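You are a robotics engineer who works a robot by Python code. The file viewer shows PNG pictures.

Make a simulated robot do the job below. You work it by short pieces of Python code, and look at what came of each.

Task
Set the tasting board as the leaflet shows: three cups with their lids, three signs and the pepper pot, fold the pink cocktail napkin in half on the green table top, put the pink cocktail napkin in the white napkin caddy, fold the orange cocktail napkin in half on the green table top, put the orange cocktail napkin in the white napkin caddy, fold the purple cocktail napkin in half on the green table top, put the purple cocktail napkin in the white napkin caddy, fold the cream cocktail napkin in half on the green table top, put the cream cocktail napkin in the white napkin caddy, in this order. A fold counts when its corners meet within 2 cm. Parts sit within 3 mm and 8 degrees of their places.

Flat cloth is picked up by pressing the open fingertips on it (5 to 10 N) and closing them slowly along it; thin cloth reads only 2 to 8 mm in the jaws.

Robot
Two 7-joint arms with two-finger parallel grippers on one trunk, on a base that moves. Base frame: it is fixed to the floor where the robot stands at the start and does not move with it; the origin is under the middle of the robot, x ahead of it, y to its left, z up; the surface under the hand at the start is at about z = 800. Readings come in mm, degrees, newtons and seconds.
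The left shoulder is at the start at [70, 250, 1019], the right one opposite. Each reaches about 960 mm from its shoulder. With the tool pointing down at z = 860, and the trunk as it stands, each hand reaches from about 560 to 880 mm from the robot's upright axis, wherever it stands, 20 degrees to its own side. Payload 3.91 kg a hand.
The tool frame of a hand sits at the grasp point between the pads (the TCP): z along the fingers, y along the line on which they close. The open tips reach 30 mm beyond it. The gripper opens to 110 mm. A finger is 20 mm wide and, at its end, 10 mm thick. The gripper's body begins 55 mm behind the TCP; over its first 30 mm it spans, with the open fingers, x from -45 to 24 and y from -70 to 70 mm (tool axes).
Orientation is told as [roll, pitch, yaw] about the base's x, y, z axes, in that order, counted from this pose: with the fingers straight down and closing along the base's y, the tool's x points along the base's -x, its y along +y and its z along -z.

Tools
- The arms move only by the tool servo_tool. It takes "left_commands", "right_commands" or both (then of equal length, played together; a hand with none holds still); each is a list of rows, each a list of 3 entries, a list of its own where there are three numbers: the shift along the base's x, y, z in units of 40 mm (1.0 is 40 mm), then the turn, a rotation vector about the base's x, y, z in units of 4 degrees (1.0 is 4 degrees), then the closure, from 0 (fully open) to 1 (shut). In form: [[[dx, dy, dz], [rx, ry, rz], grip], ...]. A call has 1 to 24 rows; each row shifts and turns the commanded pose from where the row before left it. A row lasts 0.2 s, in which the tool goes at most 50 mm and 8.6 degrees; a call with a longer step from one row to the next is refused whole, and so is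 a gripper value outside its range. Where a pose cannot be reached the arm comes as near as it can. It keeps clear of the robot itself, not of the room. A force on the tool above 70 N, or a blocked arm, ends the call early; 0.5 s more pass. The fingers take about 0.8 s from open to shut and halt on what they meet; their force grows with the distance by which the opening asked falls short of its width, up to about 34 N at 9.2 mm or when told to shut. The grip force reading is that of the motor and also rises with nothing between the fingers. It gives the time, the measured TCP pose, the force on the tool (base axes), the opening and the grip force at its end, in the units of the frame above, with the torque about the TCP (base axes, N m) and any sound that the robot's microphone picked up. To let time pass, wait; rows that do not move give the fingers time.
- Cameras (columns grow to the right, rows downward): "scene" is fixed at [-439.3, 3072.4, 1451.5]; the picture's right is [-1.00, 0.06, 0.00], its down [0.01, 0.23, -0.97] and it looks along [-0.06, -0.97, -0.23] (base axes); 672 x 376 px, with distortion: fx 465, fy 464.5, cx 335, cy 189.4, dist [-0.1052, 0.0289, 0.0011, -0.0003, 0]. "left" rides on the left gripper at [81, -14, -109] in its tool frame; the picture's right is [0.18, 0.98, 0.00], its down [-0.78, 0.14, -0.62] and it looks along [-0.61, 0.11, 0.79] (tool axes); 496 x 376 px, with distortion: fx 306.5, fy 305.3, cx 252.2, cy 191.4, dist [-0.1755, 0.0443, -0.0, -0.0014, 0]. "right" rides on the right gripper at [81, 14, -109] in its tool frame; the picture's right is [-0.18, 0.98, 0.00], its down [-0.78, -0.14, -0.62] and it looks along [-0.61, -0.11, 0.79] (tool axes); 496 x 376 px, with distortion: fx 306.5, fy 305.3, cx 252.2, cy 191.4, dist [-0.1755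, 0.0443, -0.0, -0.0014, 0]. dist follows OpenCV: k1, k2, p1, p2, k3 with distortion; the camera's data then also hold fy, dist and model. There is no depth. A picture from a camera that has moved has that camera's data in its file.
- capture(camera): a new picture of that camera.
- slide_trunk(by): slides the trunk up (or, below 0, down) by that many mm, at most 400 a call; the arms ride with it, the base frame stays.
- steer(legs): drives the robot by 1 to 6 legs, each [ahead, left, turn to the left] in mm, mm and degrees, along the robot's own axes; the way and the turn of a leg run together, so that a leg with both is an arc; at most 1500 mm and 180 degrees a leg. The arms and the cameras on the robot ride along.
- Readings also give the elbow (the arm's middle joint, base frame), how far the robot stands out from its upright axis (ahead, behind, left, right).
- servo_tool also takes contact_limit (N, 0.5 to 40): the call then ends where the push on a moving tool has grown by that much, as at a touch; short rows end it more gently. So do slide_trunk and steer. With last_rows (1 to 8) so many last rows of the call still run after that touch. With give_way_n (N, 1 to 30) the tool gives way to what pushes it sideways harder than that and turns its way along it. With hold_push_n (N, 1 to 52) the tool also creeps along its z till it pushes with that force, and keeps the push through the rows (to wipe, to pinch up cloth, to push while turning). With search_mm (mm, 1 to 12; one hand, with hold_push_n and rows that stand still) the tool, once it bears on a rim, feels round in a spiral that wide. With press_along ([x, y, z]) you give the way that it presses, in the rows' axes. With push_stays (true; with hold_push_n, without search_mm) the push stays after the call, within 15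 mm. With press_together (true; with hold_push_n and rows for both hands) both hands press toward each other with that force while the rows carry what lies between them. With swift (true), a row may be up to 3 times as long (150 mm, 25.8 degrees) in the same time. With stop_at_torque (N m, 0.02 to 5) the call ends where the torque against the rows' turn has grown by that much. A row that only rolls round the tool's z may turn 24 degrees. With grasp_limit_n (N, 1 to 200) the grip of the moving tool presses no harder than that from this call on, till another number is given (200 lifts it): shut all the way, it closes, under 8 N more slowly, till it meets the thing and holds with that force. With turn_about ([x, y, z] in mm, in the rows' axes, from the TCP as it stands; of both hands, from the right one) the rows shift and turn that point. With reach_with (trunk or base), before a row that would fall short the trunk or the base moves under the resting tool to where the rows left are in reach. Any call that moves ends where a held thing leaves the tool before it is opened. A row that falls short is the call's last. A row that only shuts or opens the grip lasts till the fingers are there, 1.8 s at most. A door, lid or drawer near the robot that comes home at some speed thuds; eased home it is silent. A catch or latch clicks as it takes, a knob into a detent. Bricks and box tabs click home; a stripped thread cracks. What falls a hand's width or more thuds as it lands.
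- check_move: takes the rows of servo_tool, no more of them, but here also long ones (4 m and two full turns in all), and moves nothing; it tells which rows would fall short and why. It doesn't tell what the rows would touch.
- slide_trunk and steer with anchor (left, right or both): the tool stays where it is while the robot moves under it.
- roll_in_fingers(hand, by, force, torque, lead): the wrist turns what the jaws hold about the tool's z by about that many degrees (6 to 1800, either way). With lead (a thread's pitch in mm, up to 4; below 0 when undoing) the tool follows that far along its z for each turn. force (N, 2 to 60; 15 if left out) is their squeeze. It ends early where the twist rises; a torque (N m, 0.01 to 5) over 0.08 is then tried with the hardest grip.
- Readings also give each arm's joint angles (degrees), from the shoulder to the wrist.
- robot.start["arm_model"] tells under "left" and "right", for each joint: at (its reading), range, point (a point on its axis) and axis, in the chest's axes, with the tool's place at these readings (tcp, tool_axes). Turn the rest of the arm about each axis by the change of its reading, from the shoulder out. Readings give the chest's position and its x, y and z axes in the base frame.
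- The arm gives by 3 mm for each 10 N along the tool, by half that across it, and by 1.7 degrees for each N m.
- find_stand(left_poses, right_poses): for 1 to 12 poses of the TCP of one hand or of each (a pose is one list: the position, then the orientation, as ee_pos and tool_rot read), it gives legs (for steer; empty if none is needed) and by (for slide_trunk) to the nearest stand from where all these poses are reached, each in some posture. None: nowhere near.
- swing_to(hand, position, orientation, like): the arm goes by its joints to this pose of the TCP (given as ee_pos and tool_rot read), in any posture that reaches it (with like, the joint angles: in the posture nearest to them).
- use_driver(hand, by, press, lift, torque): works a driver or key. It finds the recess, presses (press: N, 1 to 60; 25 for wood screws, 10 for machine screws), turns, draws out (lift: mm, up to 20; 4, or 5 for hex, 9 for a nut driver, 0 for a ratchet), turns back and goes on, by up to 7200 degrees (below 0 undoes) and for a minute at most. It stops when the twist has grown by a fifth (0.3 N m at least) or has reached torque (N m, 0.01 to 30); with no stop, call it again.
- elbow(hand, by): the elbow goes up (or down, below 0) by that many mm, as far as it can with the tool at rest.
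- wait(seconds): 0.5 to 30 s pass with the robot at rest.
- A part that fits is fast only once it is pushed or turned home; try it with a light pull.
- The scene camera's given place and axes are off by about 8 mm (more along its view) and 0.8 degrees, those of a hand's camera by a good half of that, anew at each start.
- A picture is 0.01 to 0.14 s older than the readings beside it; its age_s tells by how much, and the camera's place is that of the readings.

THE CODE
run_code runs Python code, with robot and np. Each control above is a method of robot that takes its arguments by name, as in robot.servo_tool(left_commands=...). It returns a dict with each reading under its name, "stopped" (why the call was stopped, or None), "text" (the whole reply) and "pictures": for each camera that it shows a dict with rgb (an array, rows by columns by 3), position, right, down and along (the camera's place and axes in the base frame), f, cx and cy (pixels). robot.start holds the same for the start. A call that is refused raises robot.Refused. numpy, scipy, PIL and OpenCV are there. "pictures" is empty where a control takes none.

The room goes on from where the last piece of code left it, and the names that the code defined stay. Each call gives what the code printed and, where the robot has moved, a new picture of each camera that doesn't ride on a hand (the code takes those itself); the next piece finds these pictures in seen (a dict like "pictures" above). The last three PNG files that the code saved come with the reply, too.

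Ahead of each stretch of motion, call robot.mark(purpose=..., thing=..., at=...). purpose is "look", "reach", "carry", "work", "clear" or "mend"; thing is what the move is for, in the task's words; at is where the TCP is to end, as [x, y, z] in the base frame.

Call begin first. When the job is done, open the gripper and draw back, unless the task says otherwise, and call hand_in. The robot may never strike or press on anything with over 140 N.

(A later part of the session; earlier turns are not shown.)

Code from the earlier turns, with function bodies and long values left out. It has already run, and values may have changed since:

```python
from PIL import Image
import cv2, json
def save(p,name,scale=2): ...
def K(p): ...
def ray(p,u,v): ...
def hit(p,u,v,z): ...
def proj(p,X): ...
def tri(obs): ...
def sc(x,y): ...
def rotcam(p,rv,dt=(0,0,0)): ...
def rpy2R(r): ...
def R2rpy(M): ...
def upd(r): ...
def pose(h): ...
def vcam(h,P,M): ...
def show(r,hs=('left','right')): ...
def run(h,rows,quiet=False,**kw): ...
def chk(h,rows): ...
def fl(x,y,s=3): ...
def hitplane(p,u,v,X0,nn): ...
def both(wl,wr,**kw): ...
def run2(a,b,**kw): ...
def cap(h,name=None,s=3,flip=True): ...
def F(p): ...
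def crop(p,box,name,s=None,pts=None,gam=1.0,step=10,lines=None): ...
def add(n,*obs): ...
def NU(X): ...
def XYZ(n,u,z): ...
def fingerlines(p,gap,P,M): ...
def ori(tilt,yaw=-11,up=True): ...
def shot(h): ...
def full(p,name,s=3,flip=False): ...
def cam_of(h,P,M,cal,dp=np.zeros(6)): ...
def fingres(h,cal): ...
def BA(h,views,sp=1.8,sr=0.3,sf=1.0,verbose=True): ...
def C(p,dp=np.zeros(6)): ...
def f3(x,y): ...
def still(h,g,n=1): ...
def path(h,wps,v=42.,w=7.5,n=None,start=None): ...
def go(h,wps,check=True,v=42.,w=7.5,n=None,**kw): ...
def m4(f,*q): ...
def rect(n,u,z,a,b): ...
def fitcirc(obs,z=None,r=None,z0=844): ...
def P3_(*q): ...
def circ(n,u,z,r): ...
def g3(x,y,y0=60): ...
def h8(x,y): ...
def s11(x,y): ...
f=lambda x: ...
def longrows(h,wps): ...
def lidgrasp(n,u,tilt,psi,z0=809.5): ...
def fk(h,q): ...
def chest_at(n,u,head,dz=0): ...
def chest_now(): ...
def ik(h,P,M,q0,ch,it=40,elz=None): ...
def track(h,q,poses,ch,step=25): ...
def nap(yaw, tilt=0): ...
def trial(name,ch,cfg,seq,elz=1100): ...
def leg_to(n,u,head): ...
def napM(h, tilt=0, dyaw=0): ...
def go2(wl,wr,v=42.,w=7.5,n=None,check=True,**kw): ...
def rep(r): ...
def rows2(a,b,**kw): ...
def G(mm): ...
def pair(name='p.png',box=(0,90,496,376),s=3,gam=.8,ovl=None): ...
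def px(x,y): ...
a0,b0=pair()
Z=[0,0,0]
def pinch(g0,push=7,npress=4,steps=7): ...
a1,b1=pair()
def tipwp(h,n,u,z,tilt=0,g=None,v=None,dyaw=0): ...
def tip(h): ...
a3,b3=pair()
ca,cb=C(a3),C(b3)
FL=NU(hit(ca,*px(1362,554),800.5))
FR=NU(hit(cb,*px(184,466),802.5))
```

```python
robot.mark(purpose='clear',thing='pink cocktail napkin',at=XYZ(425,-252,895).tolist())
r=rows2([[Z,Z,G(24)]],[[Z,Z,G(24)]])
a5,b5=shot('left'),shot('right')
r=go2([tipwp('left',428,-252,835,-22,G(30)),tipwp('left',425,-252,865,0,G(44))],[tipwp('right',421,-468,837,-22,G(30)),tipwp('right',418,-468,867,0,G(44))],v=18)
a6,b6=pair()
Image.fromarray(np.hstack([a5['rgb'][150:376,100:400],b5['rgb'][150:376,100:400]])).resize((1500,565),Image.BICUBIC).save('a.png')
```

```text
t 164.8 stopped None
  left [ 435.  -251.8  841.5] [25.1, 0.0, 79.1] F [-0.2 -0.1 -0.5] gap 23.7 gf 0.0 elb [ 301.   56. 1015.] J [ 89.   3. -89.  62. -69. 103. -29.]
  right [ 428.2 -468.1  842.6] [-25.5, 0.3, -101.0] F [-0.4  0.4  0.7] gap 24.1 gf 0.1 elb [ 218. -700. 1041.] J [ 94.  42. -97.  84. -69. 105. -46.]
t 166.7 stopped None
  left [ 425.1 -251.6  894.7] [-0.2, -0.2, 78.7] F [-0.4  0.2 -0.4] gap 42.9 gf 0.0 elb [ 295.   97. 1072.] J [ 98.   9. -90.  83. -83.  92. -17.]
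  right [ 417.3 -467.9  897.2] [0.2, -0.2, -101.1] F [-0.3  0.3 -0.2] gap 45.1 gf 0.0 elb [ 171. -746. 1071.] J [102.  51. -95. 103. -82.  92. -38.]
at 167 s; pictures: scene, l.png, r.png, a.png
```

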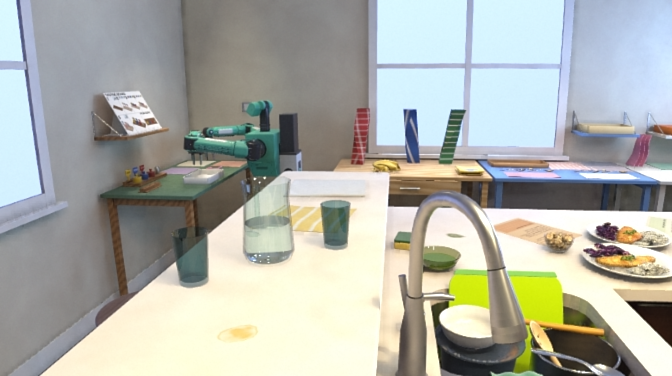

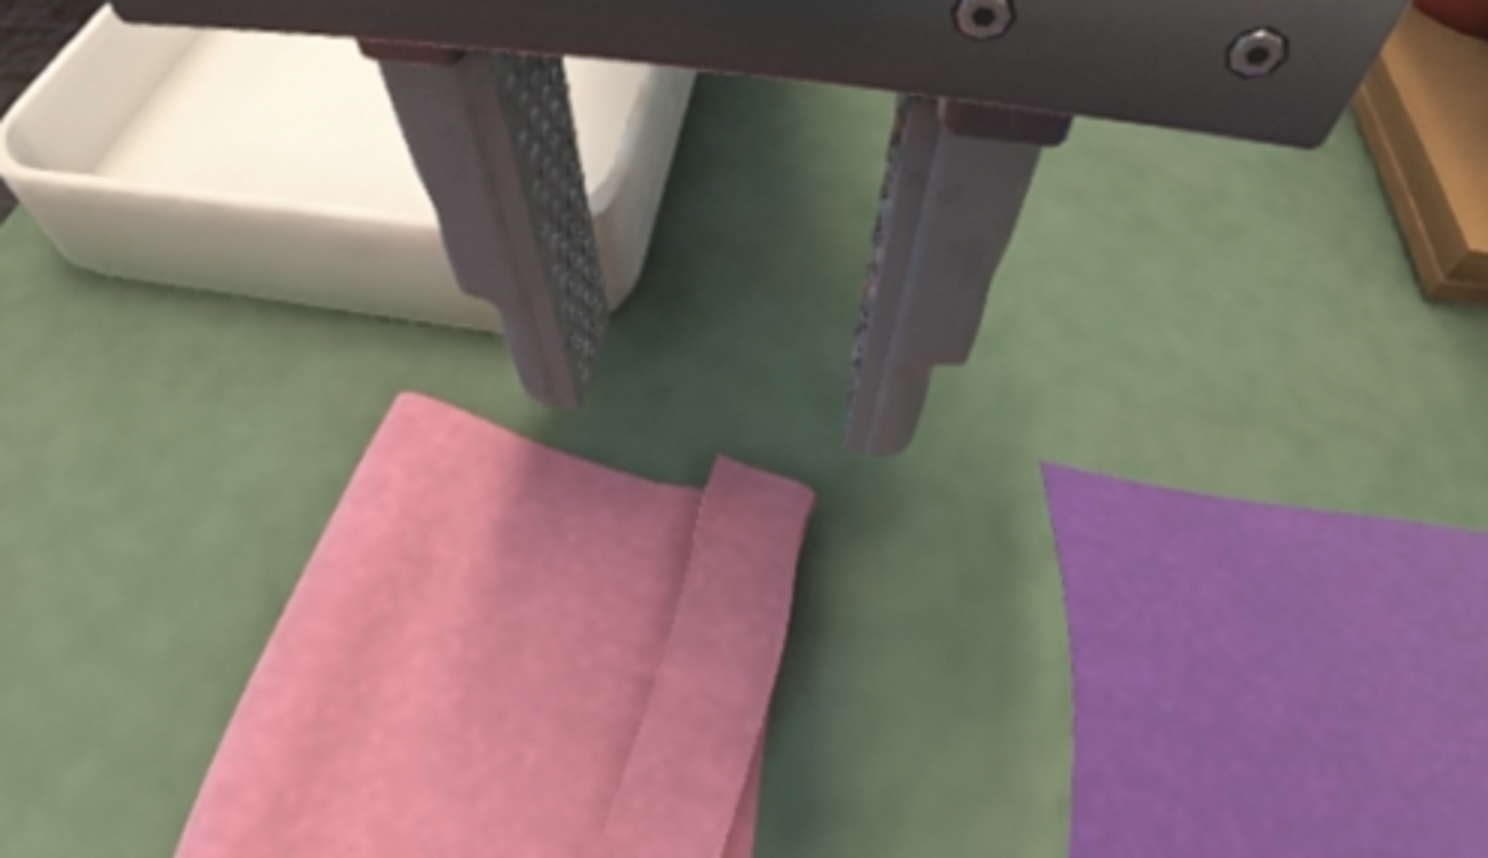

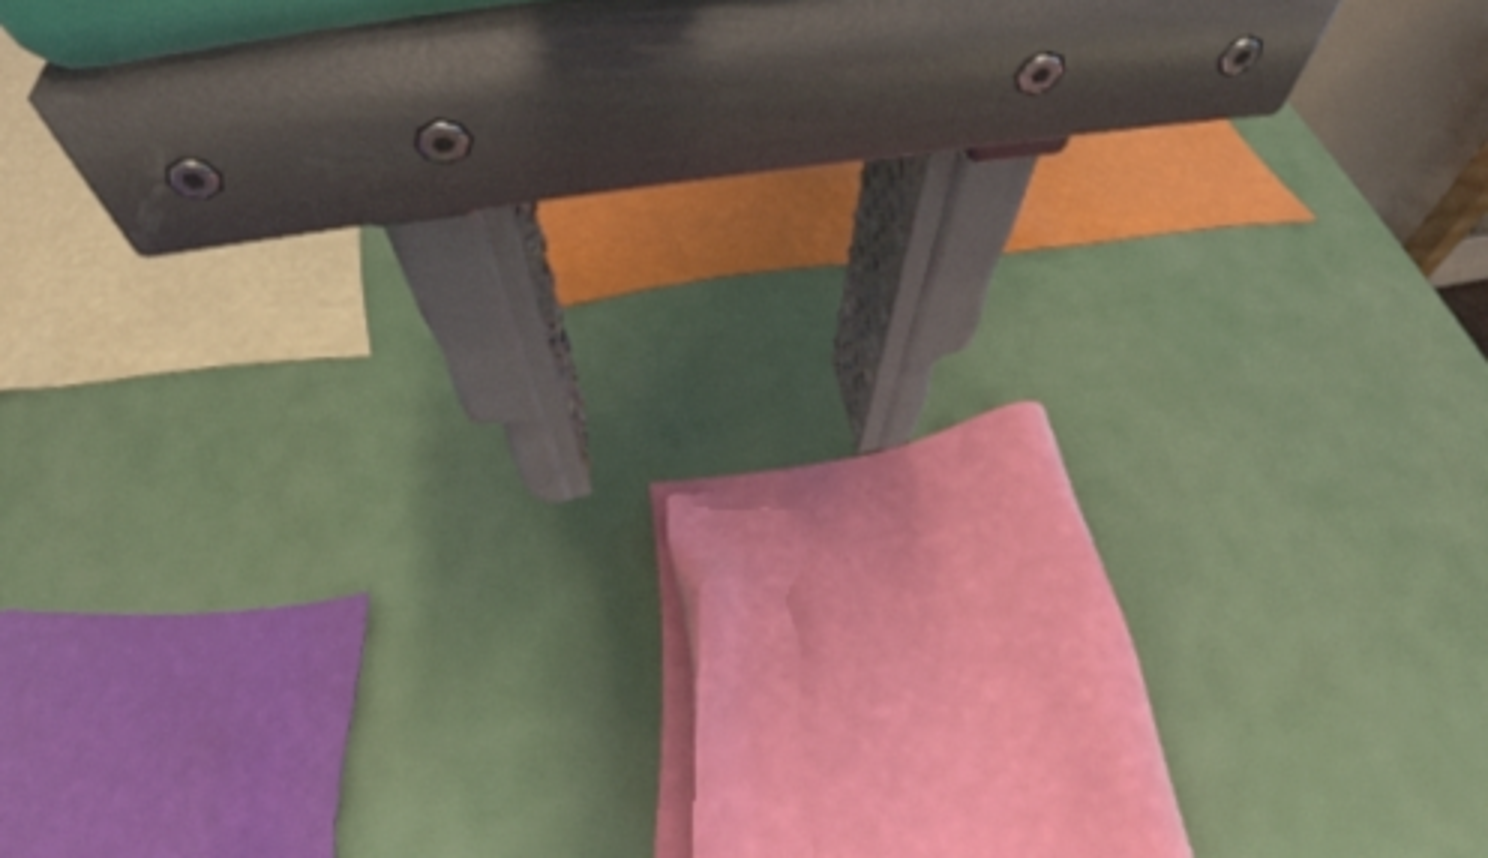

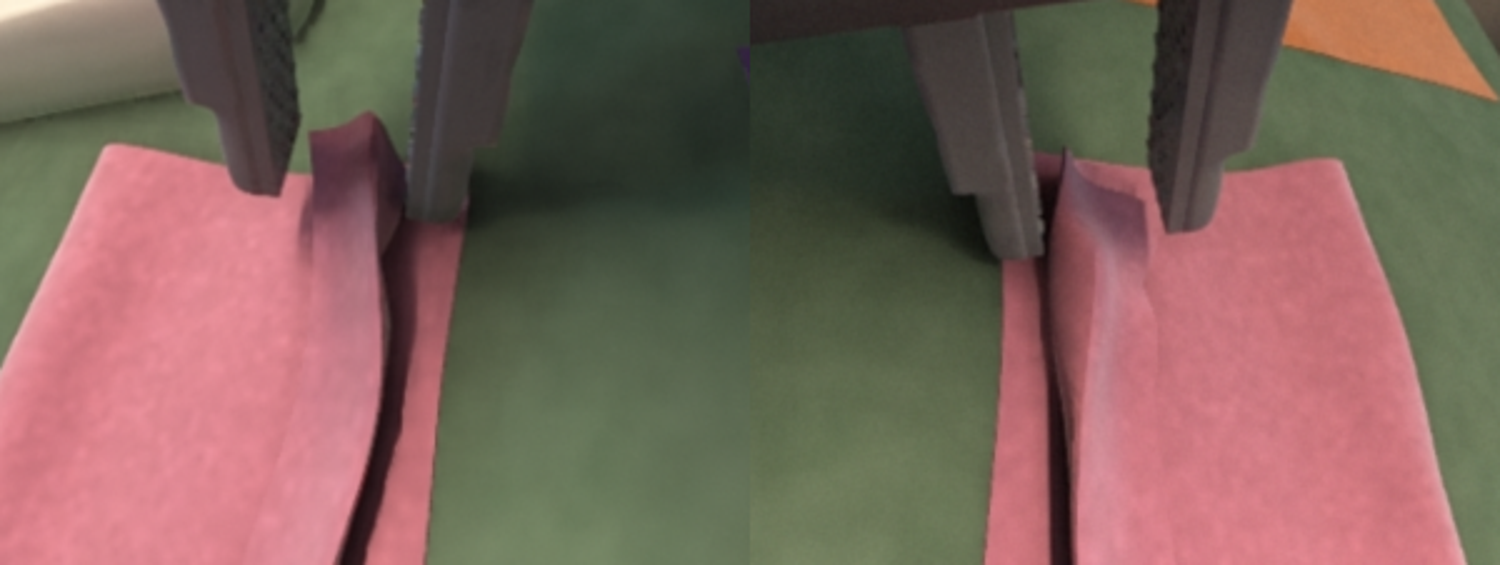

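```python
ca,cb=C(a6),C(b6)
for nm,q,z in[('hem corner',(718,455),809),('hem fold',(815,492),806),('hem edge in',(605,840),808),('fold in',(722,850),806),('bottom edge in',(752,850),801),('crease',(400,395),806),('crease in',(178,850),806),('side',(680,488),803)]: print('L',nm,NU(hit(ca,*px(*q),z)))
for nm,q,z in[('hem corner',(775,508),811),('hem fold',(672,495),808),('hem edge in',(800,660),810),('fold in',(693,850),808),('bottom corner',(651,484),802.5),('bottom edge in',(655,850),802.5),('crease',(1042,405),808),('crease in',(1190,850),808)]: print('R',nm,NU(hit(cb,*px(*q),z)))
def enh(p,box,name,s=7):
    x0,y0,x1,y1=box;a=p['rgb'][y0:y1,x0:x1].astype(float);g=cv2.GaussianBlur(a,(0,0),12);b=np.clip(cv2.GaussianBlur(a,(0,0),0.7)*3.0-g*2.0,0,255).astype(np.uint8)
    q=dict(p);q['rgb']=p['rgb'].copy();q['rgb'][y0:y1,x0:x1]=b;return crop(q,box,name,s=s)
_=enh(a6,(100,200,300,376),'a.png',6);_=enh(b6,(190,210,400,376),'b.png',6)
```

```text
L hem corner [ 421.6 -237.1  809. ]
L hem fold [ 444.5 -241.2  806. ]
L hem edge in [ 415.  -320.6  808. ]
L fold in [ 436.6 -318.1  806. ]
L bottom edge in [ 442.1 -316.8  801. ]
L crease [ 341.2 -233.6  806. ]
L crease in [ 333.2 -342.2  806. ]
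L side [ 413.8 -244.   803. ]
R hem corner [ 403.5 -474.8  811. ]
R hem fold [ 426.4 -483.8  808. ]
R hem edge in [ 405.4 -439.6  810. ]
R fold in [ 433.9 -406.3  808. ]
R bottom corner [ 431.  -490.2  802.5]
R bottom edge in [ 441.6 -408.   802.5]
R crease [ 330.2 -490.7  808. ]
R crease in [ 336.7 -384.5  808. ]
a.png origin 100 200 scale 6
b.png origin 190 210 scale 6
at 167 s; pictures: a.png, b.png
```

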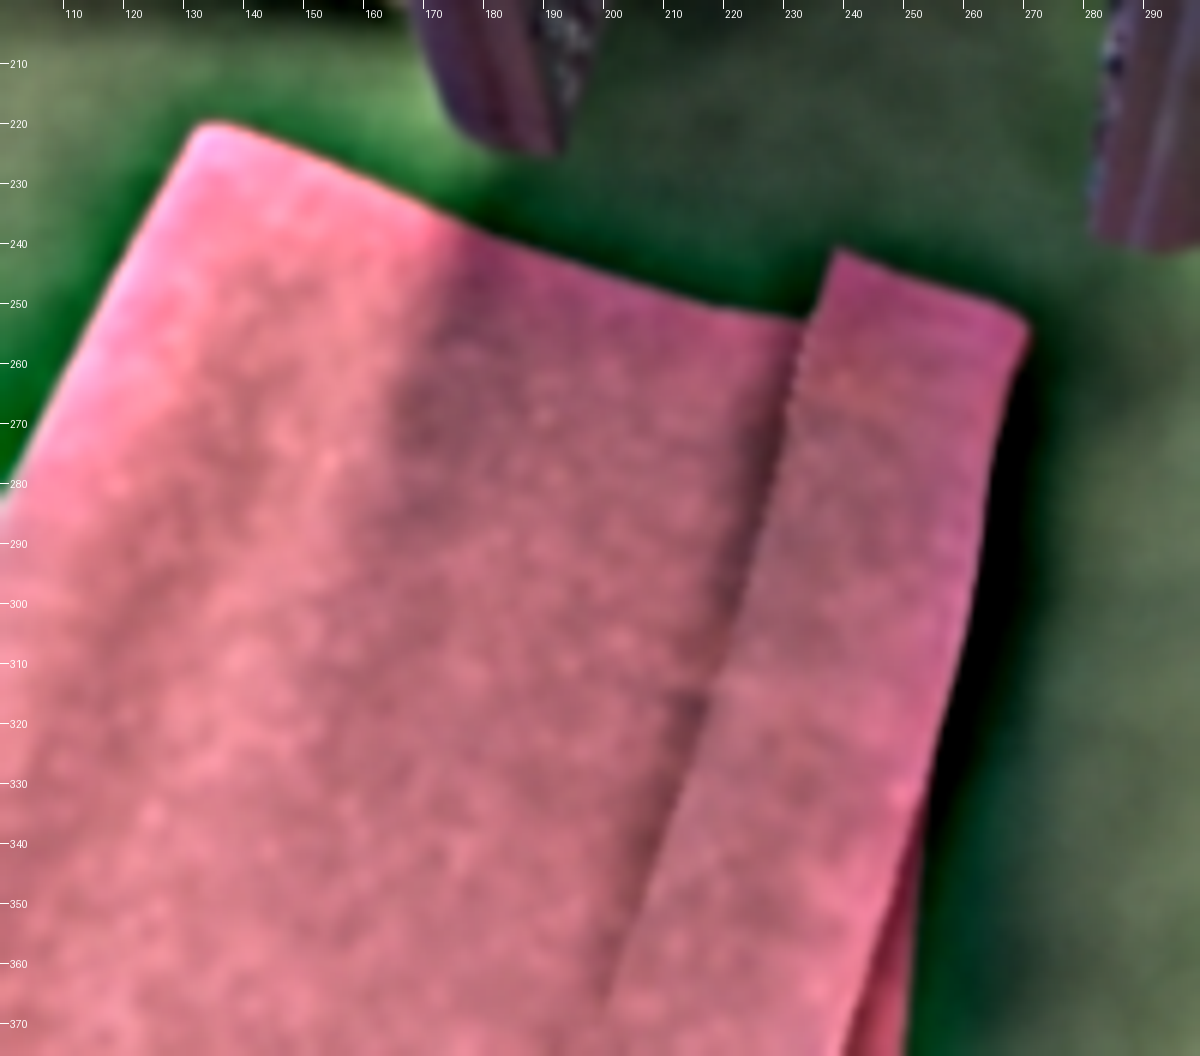

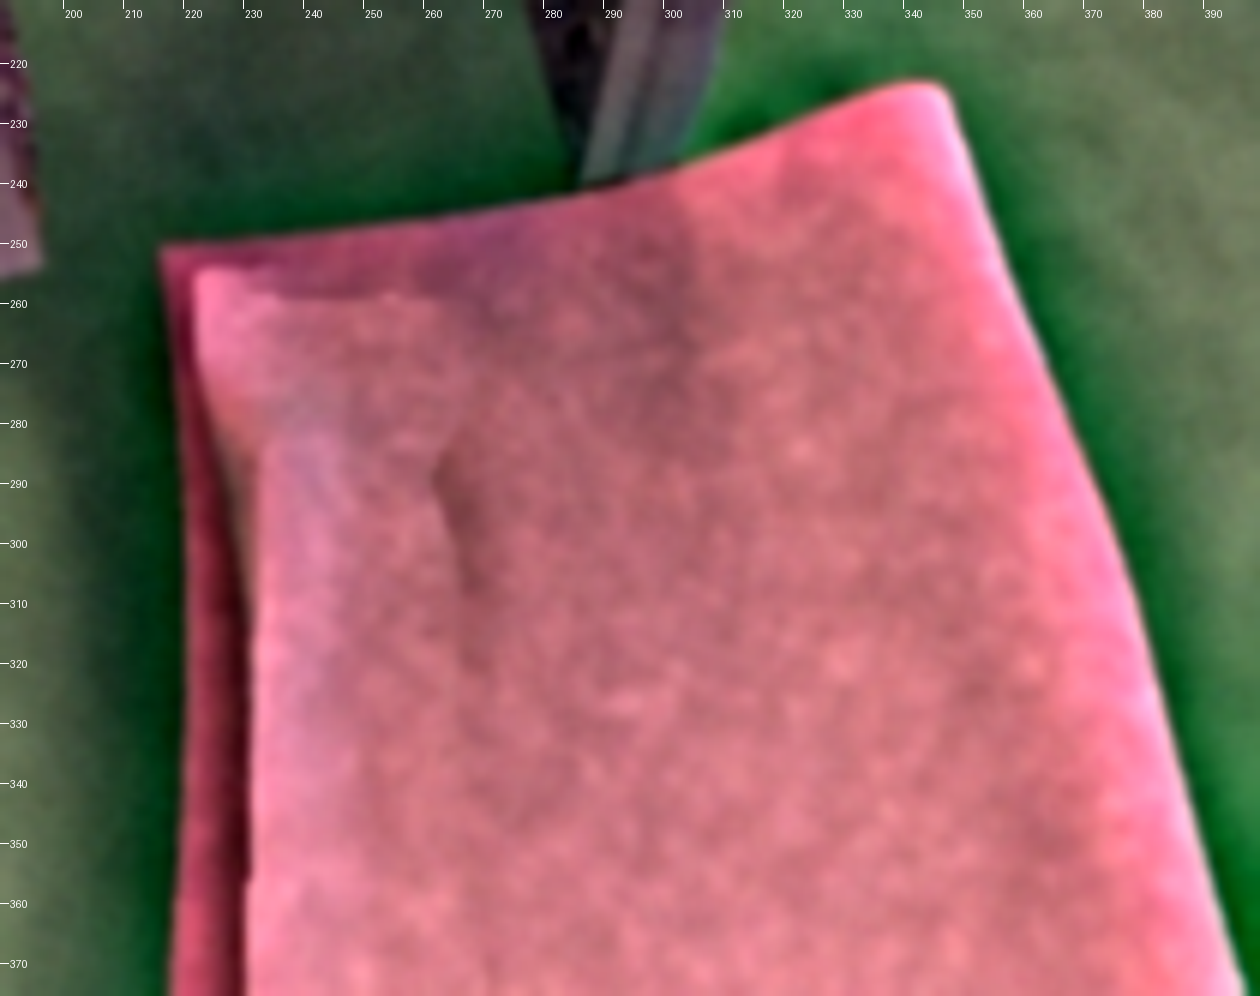

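```python
robot.mark(purpose='mend',thing='pink cocktail napkin',at=XYZ(360,-256,831).tolist())
r=go2([tipwp('left',385,-255,835,0,G(14)),tipwp('left',376,-256,808,0,G(14),16)],[tipwp('right',378,-467,837,0,G(14)),tipwp('right',367,-468,810,0,G(14),16)],v=30)
def dvec(dn,du=0,dz=0): return (XYZ(dn,du,dz)/40).tolist()
g=G(14)
rows=[[Z,Z,g]]*2+[[dvec(-5),Z,g]]*3
r=rows2(rows,rows,hold_push_n=3)
a7,b7=pair()
ca,cb=C(a7),C(b7)
```

```text
t 168.3 stopped None
  left [ 375.6 -256.3  838.4] [-0.1, 0.2, 79.2] F [-0.3 -0.5 -0.5] gap 13.7 gf 0.1 elb [ 296.  108. 1044.] J [ 94.  11. -93.  93. -87.  88.  -8.]
  right [ 367.7 -468.   840.1] [0.2, -0.1, -101.1] F [ 0.  -0.1  0.3] gap 14.1 gf 0.0 elb [ 148. -768. 1045.] J [ 97.  56. -96. 113. -87.  88. -32.]
t 169.6 stopped None
  left [ 360.9 -256.   832.2] [-0.2, 0.3, 79.2] F [-0.5 -0.4  0.1] gap 13.7 gf 0.0 elb [ 296.  111. 1041.] J [ 94.  11. -93.  96. -87.  87.  -6.]
  right [ 352.  -468.   834.8] [0.3, -0.1, -101.0] F [0.  0.4 0.3] gap 14.1 gf 0.0 elb [ 140. -773. 1043.] J [ 97.  57. -97. 116. -88.  88. -31.]
at 170 s; pictures: scene, l.png, r.png
```

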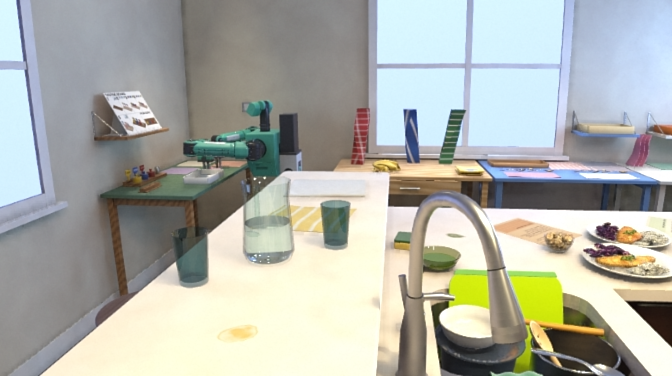

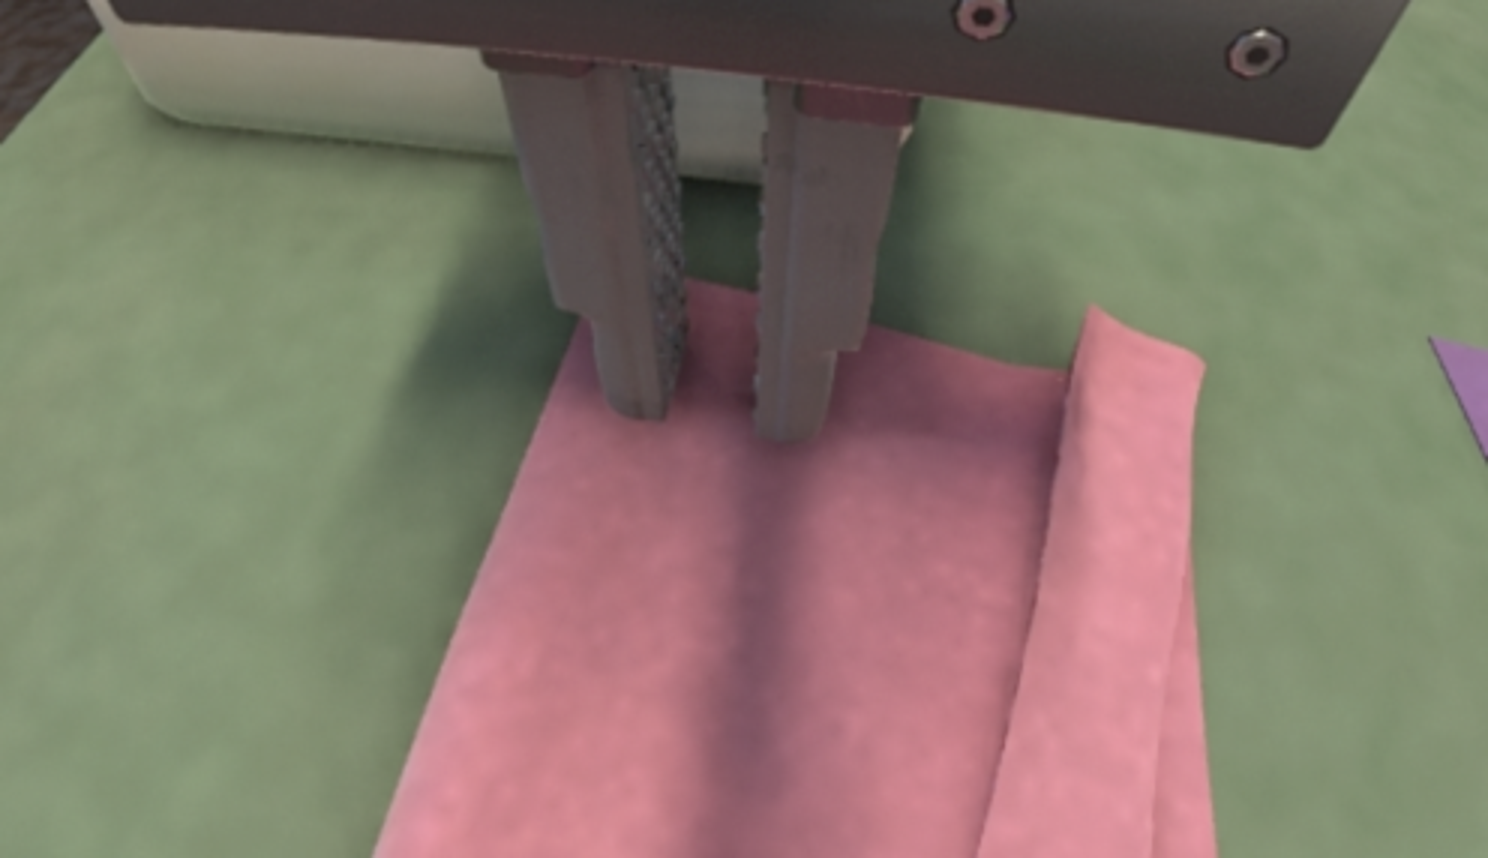

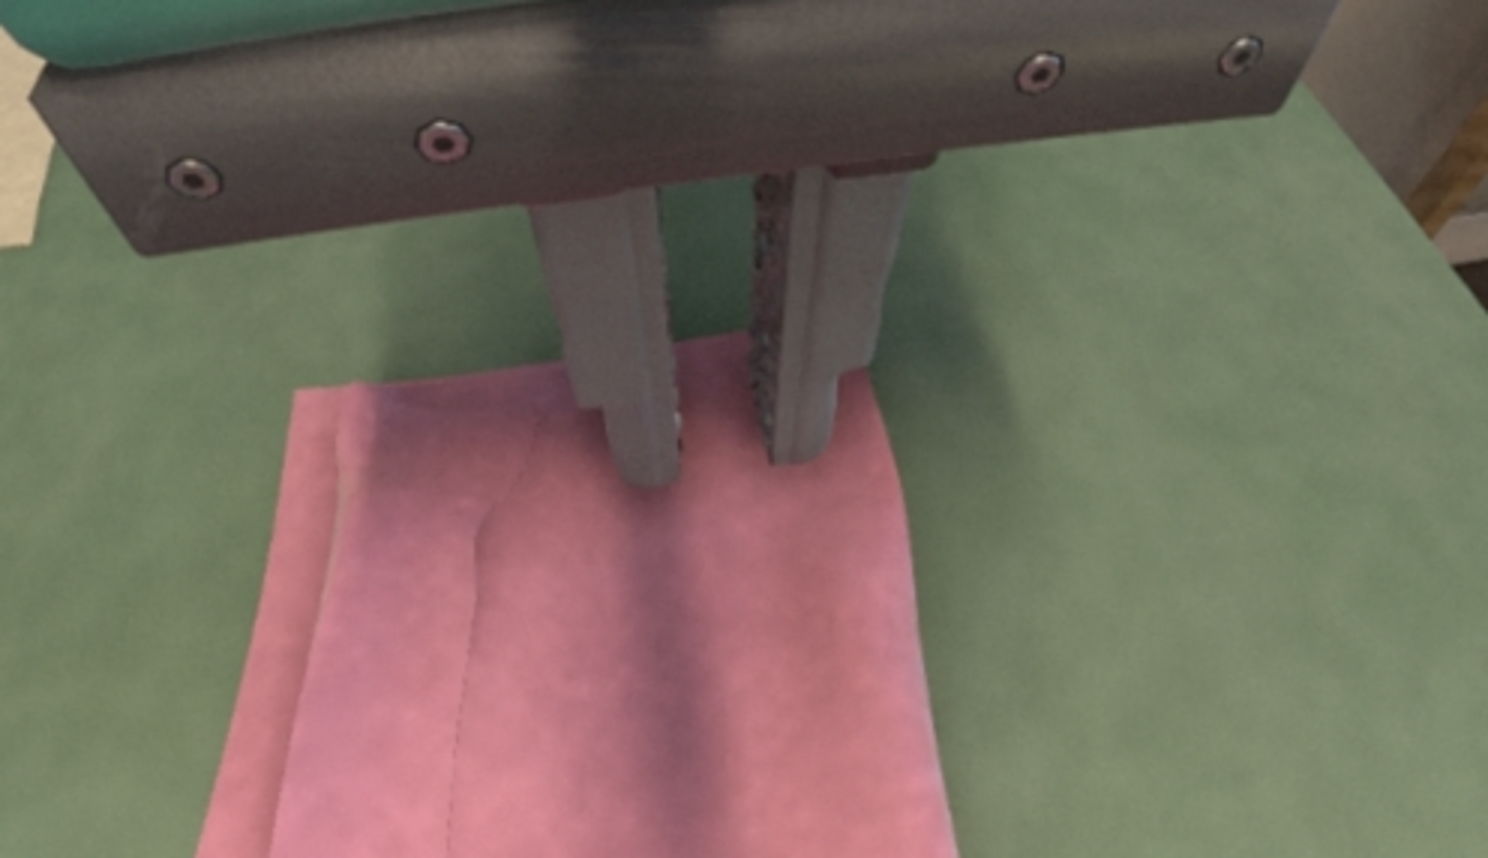

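```python
for nm,q,z in[('hem corner',(1092,304),809),('hem fold',(1205,362),806),('hem edge in',(982,850),808),('fold in',(1152,850),806),('bottom edge in',(1216,850),801),('crease',(580,318),806),('crease in',(378,850),806)]: print('L',nm,NU(hit(ca,*px(*q),z)))
for nm,q,z in[('hem corner',(545,415),807),('hem fold',(345,385),806),('hem edge in',(452,850),809),('fold in',(272,850),808),('bottom corner',(296,390),802.5),('bottom edge in',(198,850),802.5),('crease',(870,372),808),('crease in',(957,850),808)]: print('R',nm,NU(hit(cb,*px(*q),z)))
print(tri([(C(a6),*px(718,455)),(ca,*px(1092,304))]))
```

```text
L hem corner [ 422.6 -234.2  809. ]
L hem fold [ 443.5 -241.   806. ]
L hem edge in [ 406.3 -322.8  808. ]
L fold in [ 429.  -320.1  806. ]
L bottom edge in [ 440.1 -318.6  801. ]
L crease [ 335.1 -250.6  806. ]
L crease in [ 331.2 -337.2  806. ]
R hem corner [ 381.5 -473.7  807. ]
R hem fold [ 418.6 -486.8  806. ]
R hem edge in [ 399.2 -405.5  809. ]
R fold in [ 425.4 -408.2  808. ]
R bottom corner [ 429.7 -489.6  802.5]
R bottom edge in [ 439.5 -410.   802.5]
R crease [ 323.8 -471.7  808. ]
R crease in [ 331.8 -394.1  808. ]
(array([ 368.3, -314.4,  813. ]), [array([-0.5, -1.2]), array([0.6, 1.6])])
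at 170 s; pictures: none, as the robot has not moved
```

```python
g=G(14)
r=rows2([[dvec(-2,0,-0.8),Z,g]]+[[dvec(-6),Z,g]]*3,[[dvec(-1,0,-0.4),Z,g]]+[[dvec(-5),Z,g]]*3)
a8,b8=pair()
```

```text
t 170.8 stopped None
  left [ 340.7 -256.1  831.3] [-0.1, 0.2, 79.4] F [ 0.8  0.9 -0.1] gap 13.7 gf 0.3 elb [ 296.  113. 1041.] J [ 94.  12. -93.  99. -87.  87.  -3.]
  right [ 336.4 -467.6  835.1] [0.4, 0.1, -101.0] F [-0.3 -0.8  0.4] gap 14.1 gf 0.0 elb [ 132. -779. 1041.] J [ 96.  58. -96. 119. -88.  87. -29.]
at 171 s; pictures: scene, l.png, r.png
```

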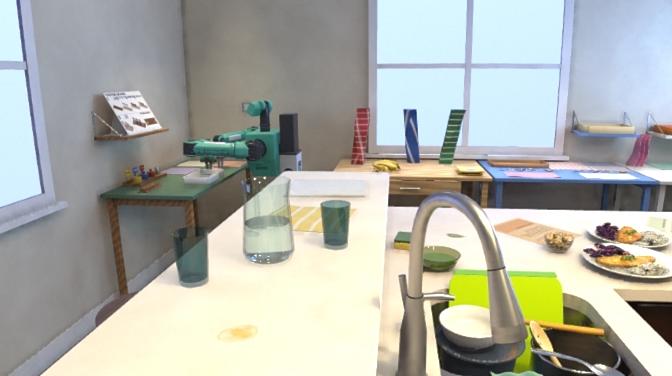

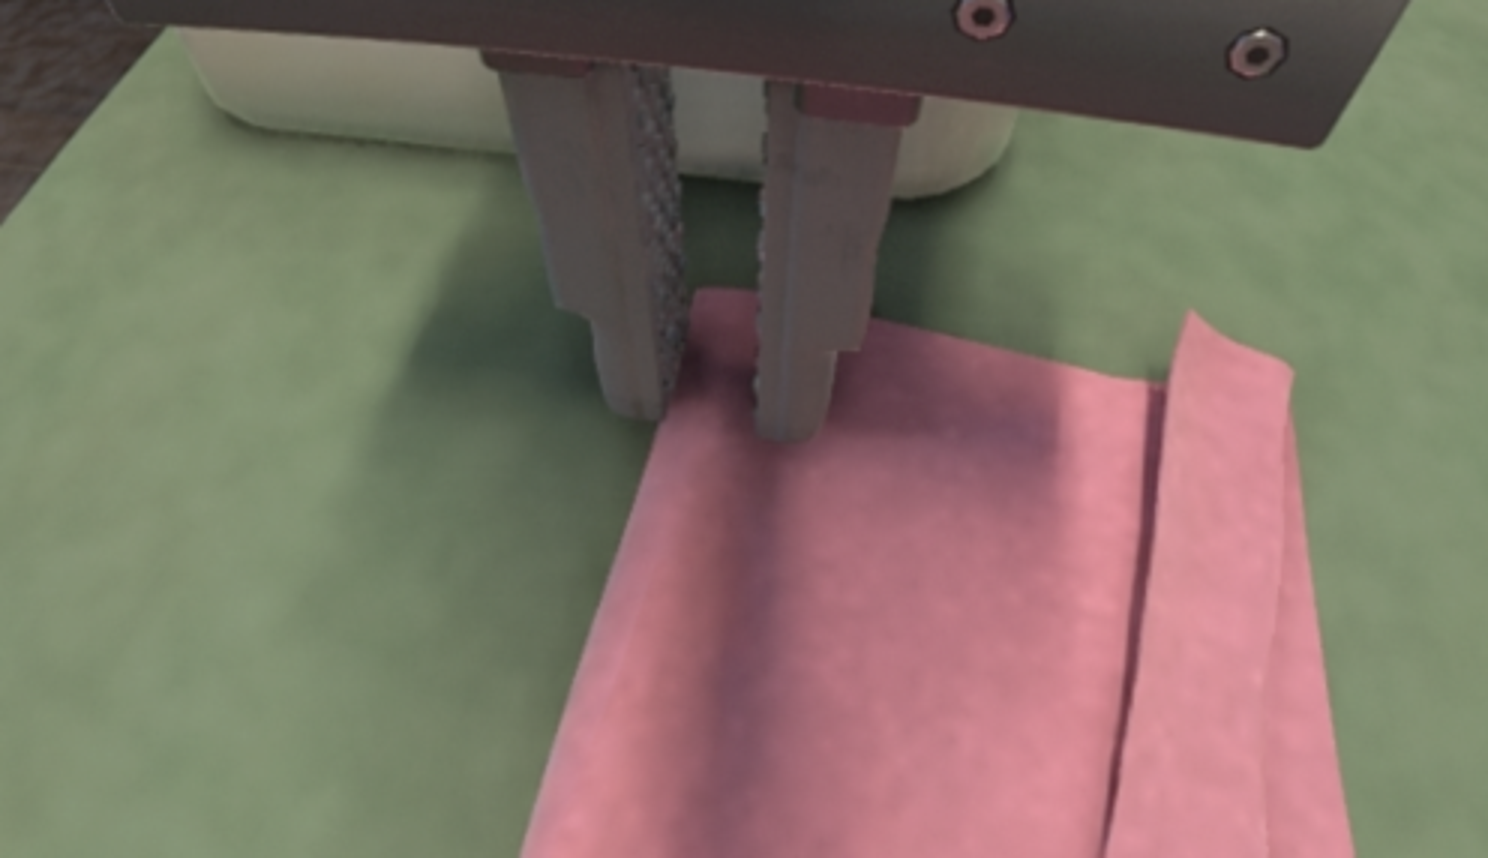

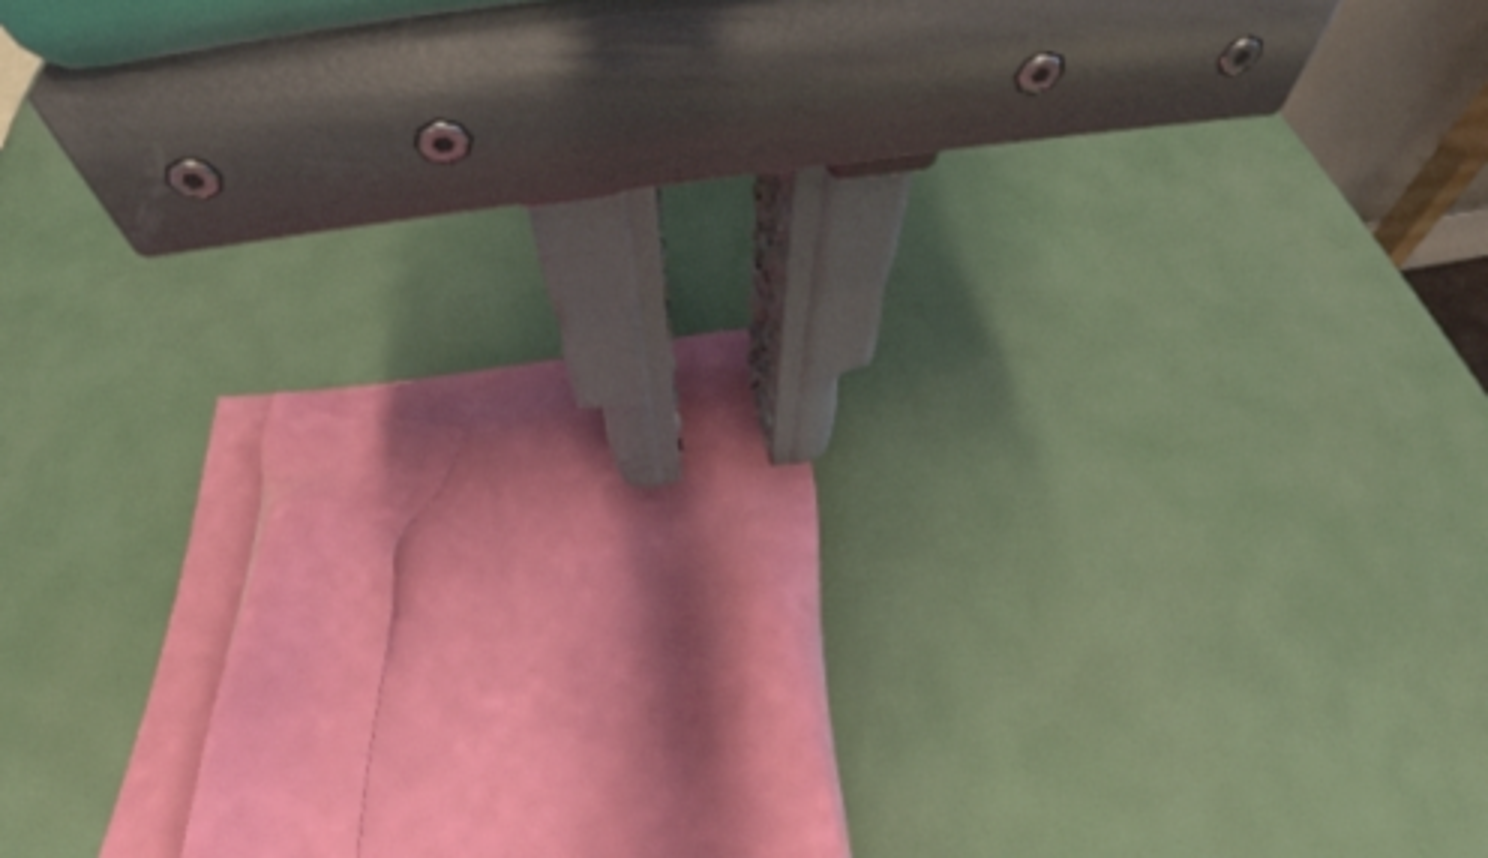

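```python
rows=[[Z,Z,g]]*5+[[dvec(-3),Z,g]]*4
r=rows2(rows,rows,hold_push_n=4)
a9,b9=pair()
```

```text
t 173.0 stopped None
  left [ 330.  -255.6  829.8] [-0.5, 0.2, 79.3] F [3.4 0.5 3.5] gap 14.1 gf 1.8 elb [ 295.  116. 1041.] J [ 94.  12. -93. 101. -88.  87.  -1.]
  right [ 324.9 -467.8  832.8] [0.5, 0.1, -101.1] F [ 1.1 -1.1  3.1] gap 14.1 gf 0.5 elb [ 127. -783. 1040.] J [ 96.  60. -96. 121. -88.  87. -28.]
at 173 s; pictures: scene, l.png, r.png
```

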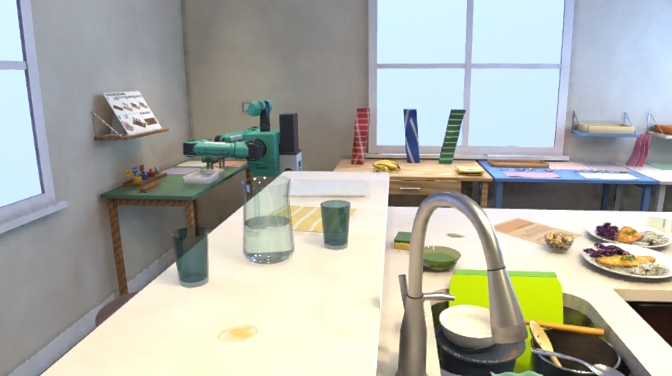

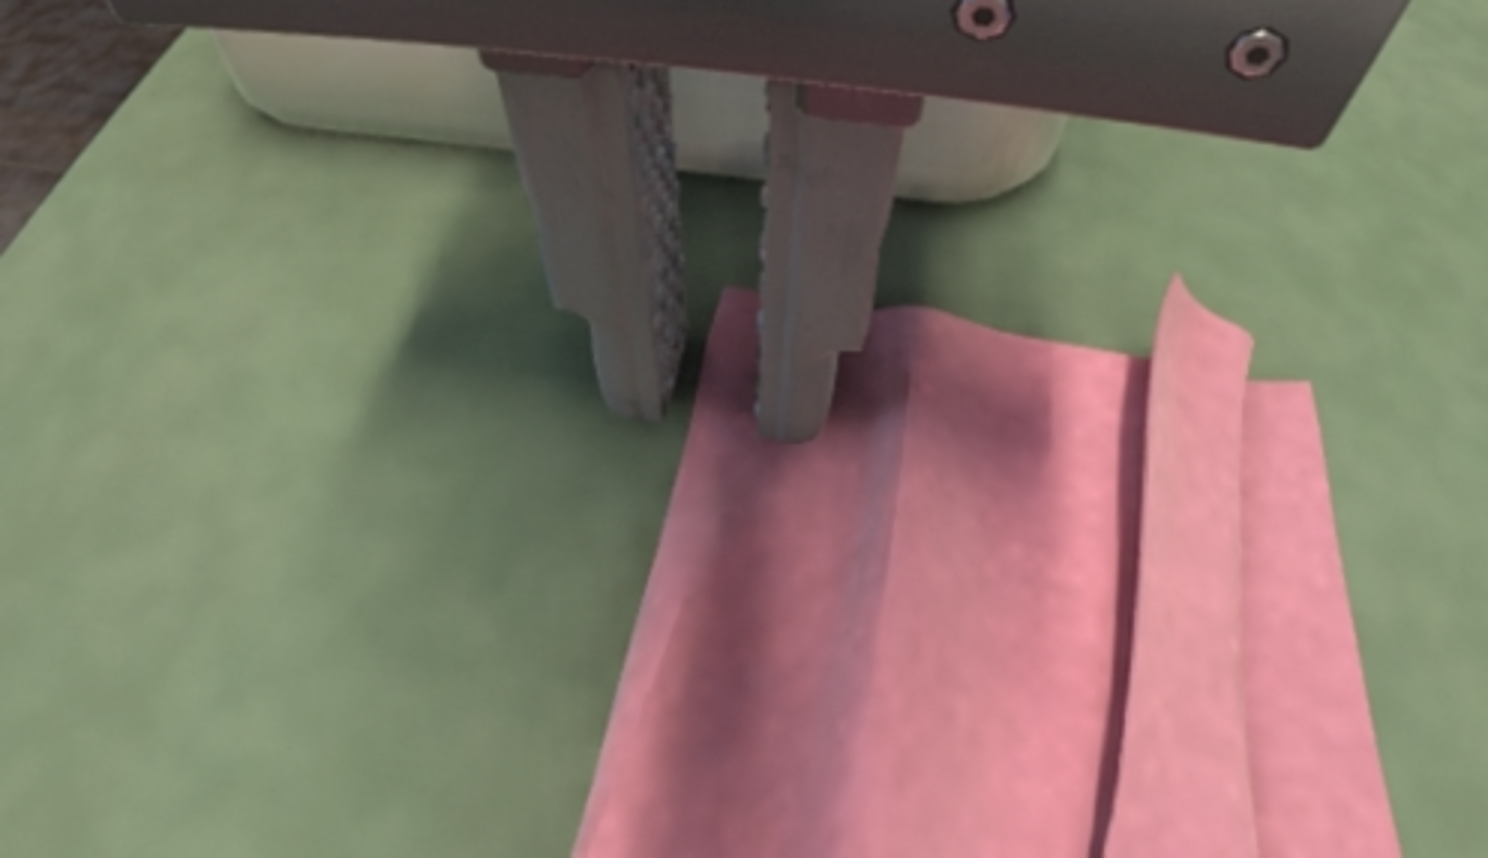

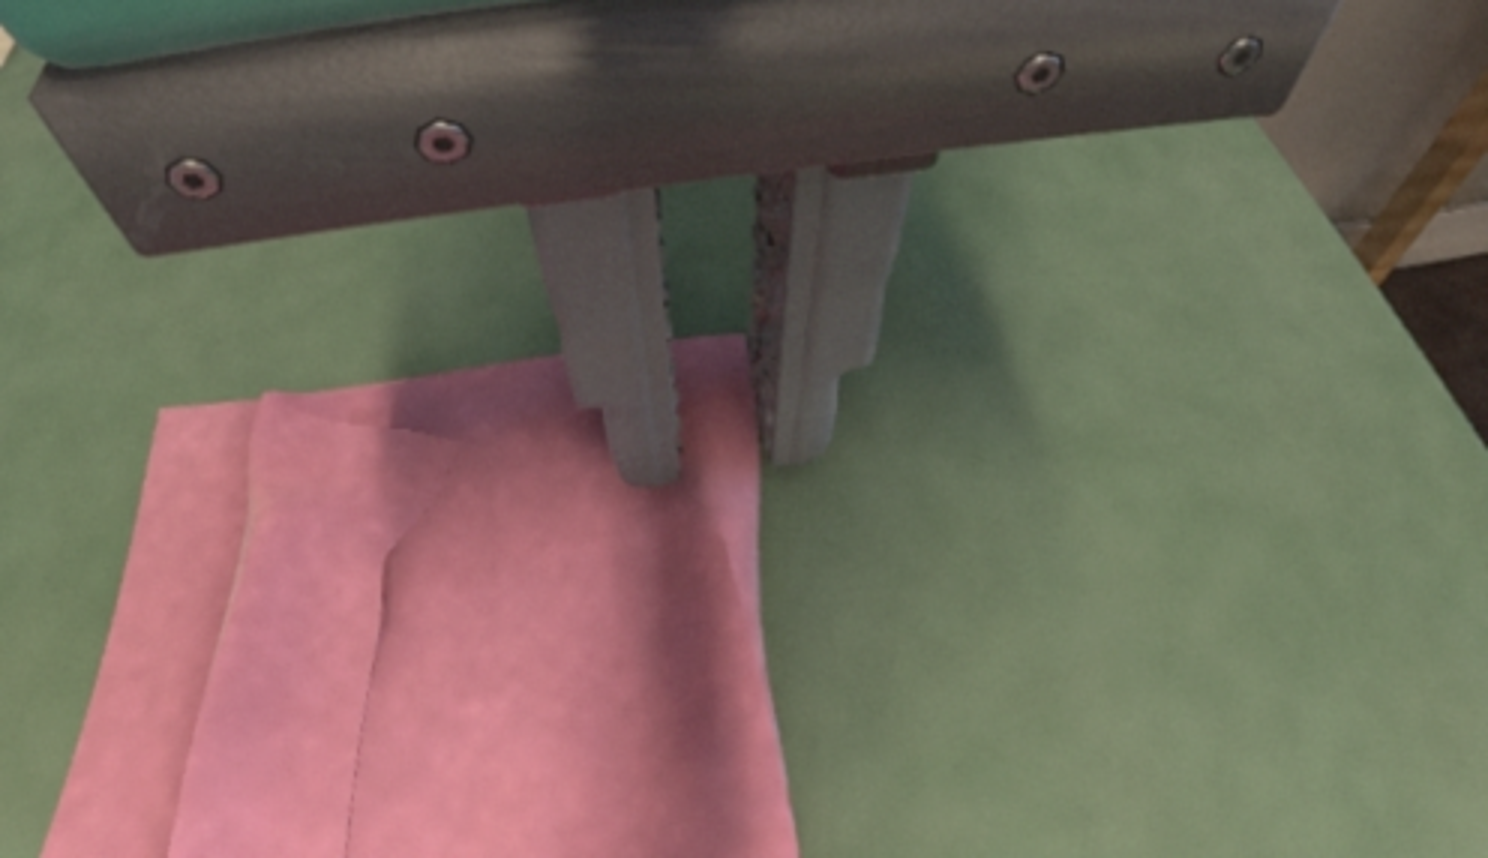

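```python
def meas(a,b,Lp,Rp):
    ca,cb=C(a),C(b)
    for nm,q,z in Lp: print('L',nm,NU(hit(ca,*px(*q),z)))
    for nm,q,z in Rp: print('R',nm,NU(hit(cb,*px(*q),z)))
meas(a9,b9,[('hem corner',(1177,272),811),('hem fold',(1254,342),805),('hem edge in',(1108,850),808),('fold in',(1256,850),805),('bottom corner',(1310,381),800.5),('bottom edge in',(1400,850),801),('crease',(725,288),803),('crease in',(575,850),805)],
 [('hem corner',(470,442),807),('hem fold',(262,395),806),('hem edge in',(348,850),809),('fold in',(170,850),807),('bottom corner',(160,408),802.5),('bottom edge in',(45,850),802.5),('crease',(745,336),806),('crease in',(797,850),807)])
```

```text
L hem corner [ 406.5 -226.8  811. ]
L hem fold [ 422.3 -235.2  805. ]
L hem edge in [ 391.  -320.6  808. ]
L fold in [ 412.1 -318.3  805. ]
L bottom corner [ 434.7 -238.6  800.5]
L bottom edge in [ 435.1 -315.8  801. ]
L crease [ 327.8 -238.8  803. ]
L crease in [ 325.7 -330.8  805. ]
R hem corner [ 367.5 -469.1  807. ]
R hem fold [ 406.9 -485.7  806. ]
R hem edge in [ 386.5 -406.7  809. ]
R fold in [ 413.8 -409.3  807. ]
R bottom corner [ 429.7 -488.5  802.5]
R bottom edge in [ 436.5 -411.7  802.5]
R crease [ 317.2 -483.   806. ]
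R crease in [ 326.2 -398.2  807. ]
at 173 s; pictures: none, as the robot has not moved
```

```python
r=go2([tipwp('left',331,-256,812,0,G(20)),tipwp('left',335,-256,812,0,G(52)),tipwp('left',335,-256,804,0,G(52),8)],[tipwp('right',325,-468,814,0,G(20)),tipwp('right',324,-468,814,0,G(52)),tipwp('right',324,-468,806.5,0,G(52),8)],v=10,n=6)
def pinch2(g0,shL=0,shR=0,push=6,npress=4,steps=8):
    gs=[G(g0*(1-(k+1)/steps)) for k in range(steps)]
    a=[[Z,Z,G(g0)]]*npress+[[dvec(shL/steps),Z,x] for x in gs]+[[Z,Z,1.0]]*2
    b=[[Z,Z,G(g0)]]*npress+[[dvec(shR/steps),Z,x] for x in gs]+[[Z,Z,1.0]]*2
    return rows2(a,b,hold_push_n=push)
a10,b10=shot('left'),shot('right')
r=pinch2(52,-1,8)
a11,b11=pair()
Image.fromarray(np.hstack([a10['rgb'][150:376,130:496],b10['rgb'][150:376,0:366]])).resize((1464,452),Image.BICUBIC).save('a.png')
```

```text
t 174.7 stopped None
  left [ 333.6 -256.7  832.4] [0.5, 0.0, 79.0] F [-0.3  0.5 -1. ] gap 51.8 gf 0.1 elb [ 296.  113. 1041.] J [ 94.  12. -93. 100. -87.  87.  -2.]
  right [ 323.6 -467.7  835.3] [-0.6, 0.1, -101.1] F [-0.2 -0.1  0.9] gap 52.2 gf 0.1 elb [ 129. -783. 1040.] J [ 96.  59. -96. 121. -87.  88. -28.]
t 177.7 stopped None
  left [ 332.9 -256.5  830. ] [0.7, 0.1, 79.4] F [-0.4  0.9  6.5] gap 7.0 gf 25.3 elb [ 296.  114. 1038.] J [ 93.  12. -93. 100. -87.  87.  -2.]
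  right [ 329.9 -467.3  833.6] [-0.1, 0.3, -100.3] F [-4.2 -1.4  5.5] gap 8.1 gf 4.3 elb [ 131. -780. 1038.] J [ 96.  59. -96. 120. -88.  88. -30.]
at 178 s; pictures: scene, l.png, r.png, a.png
```

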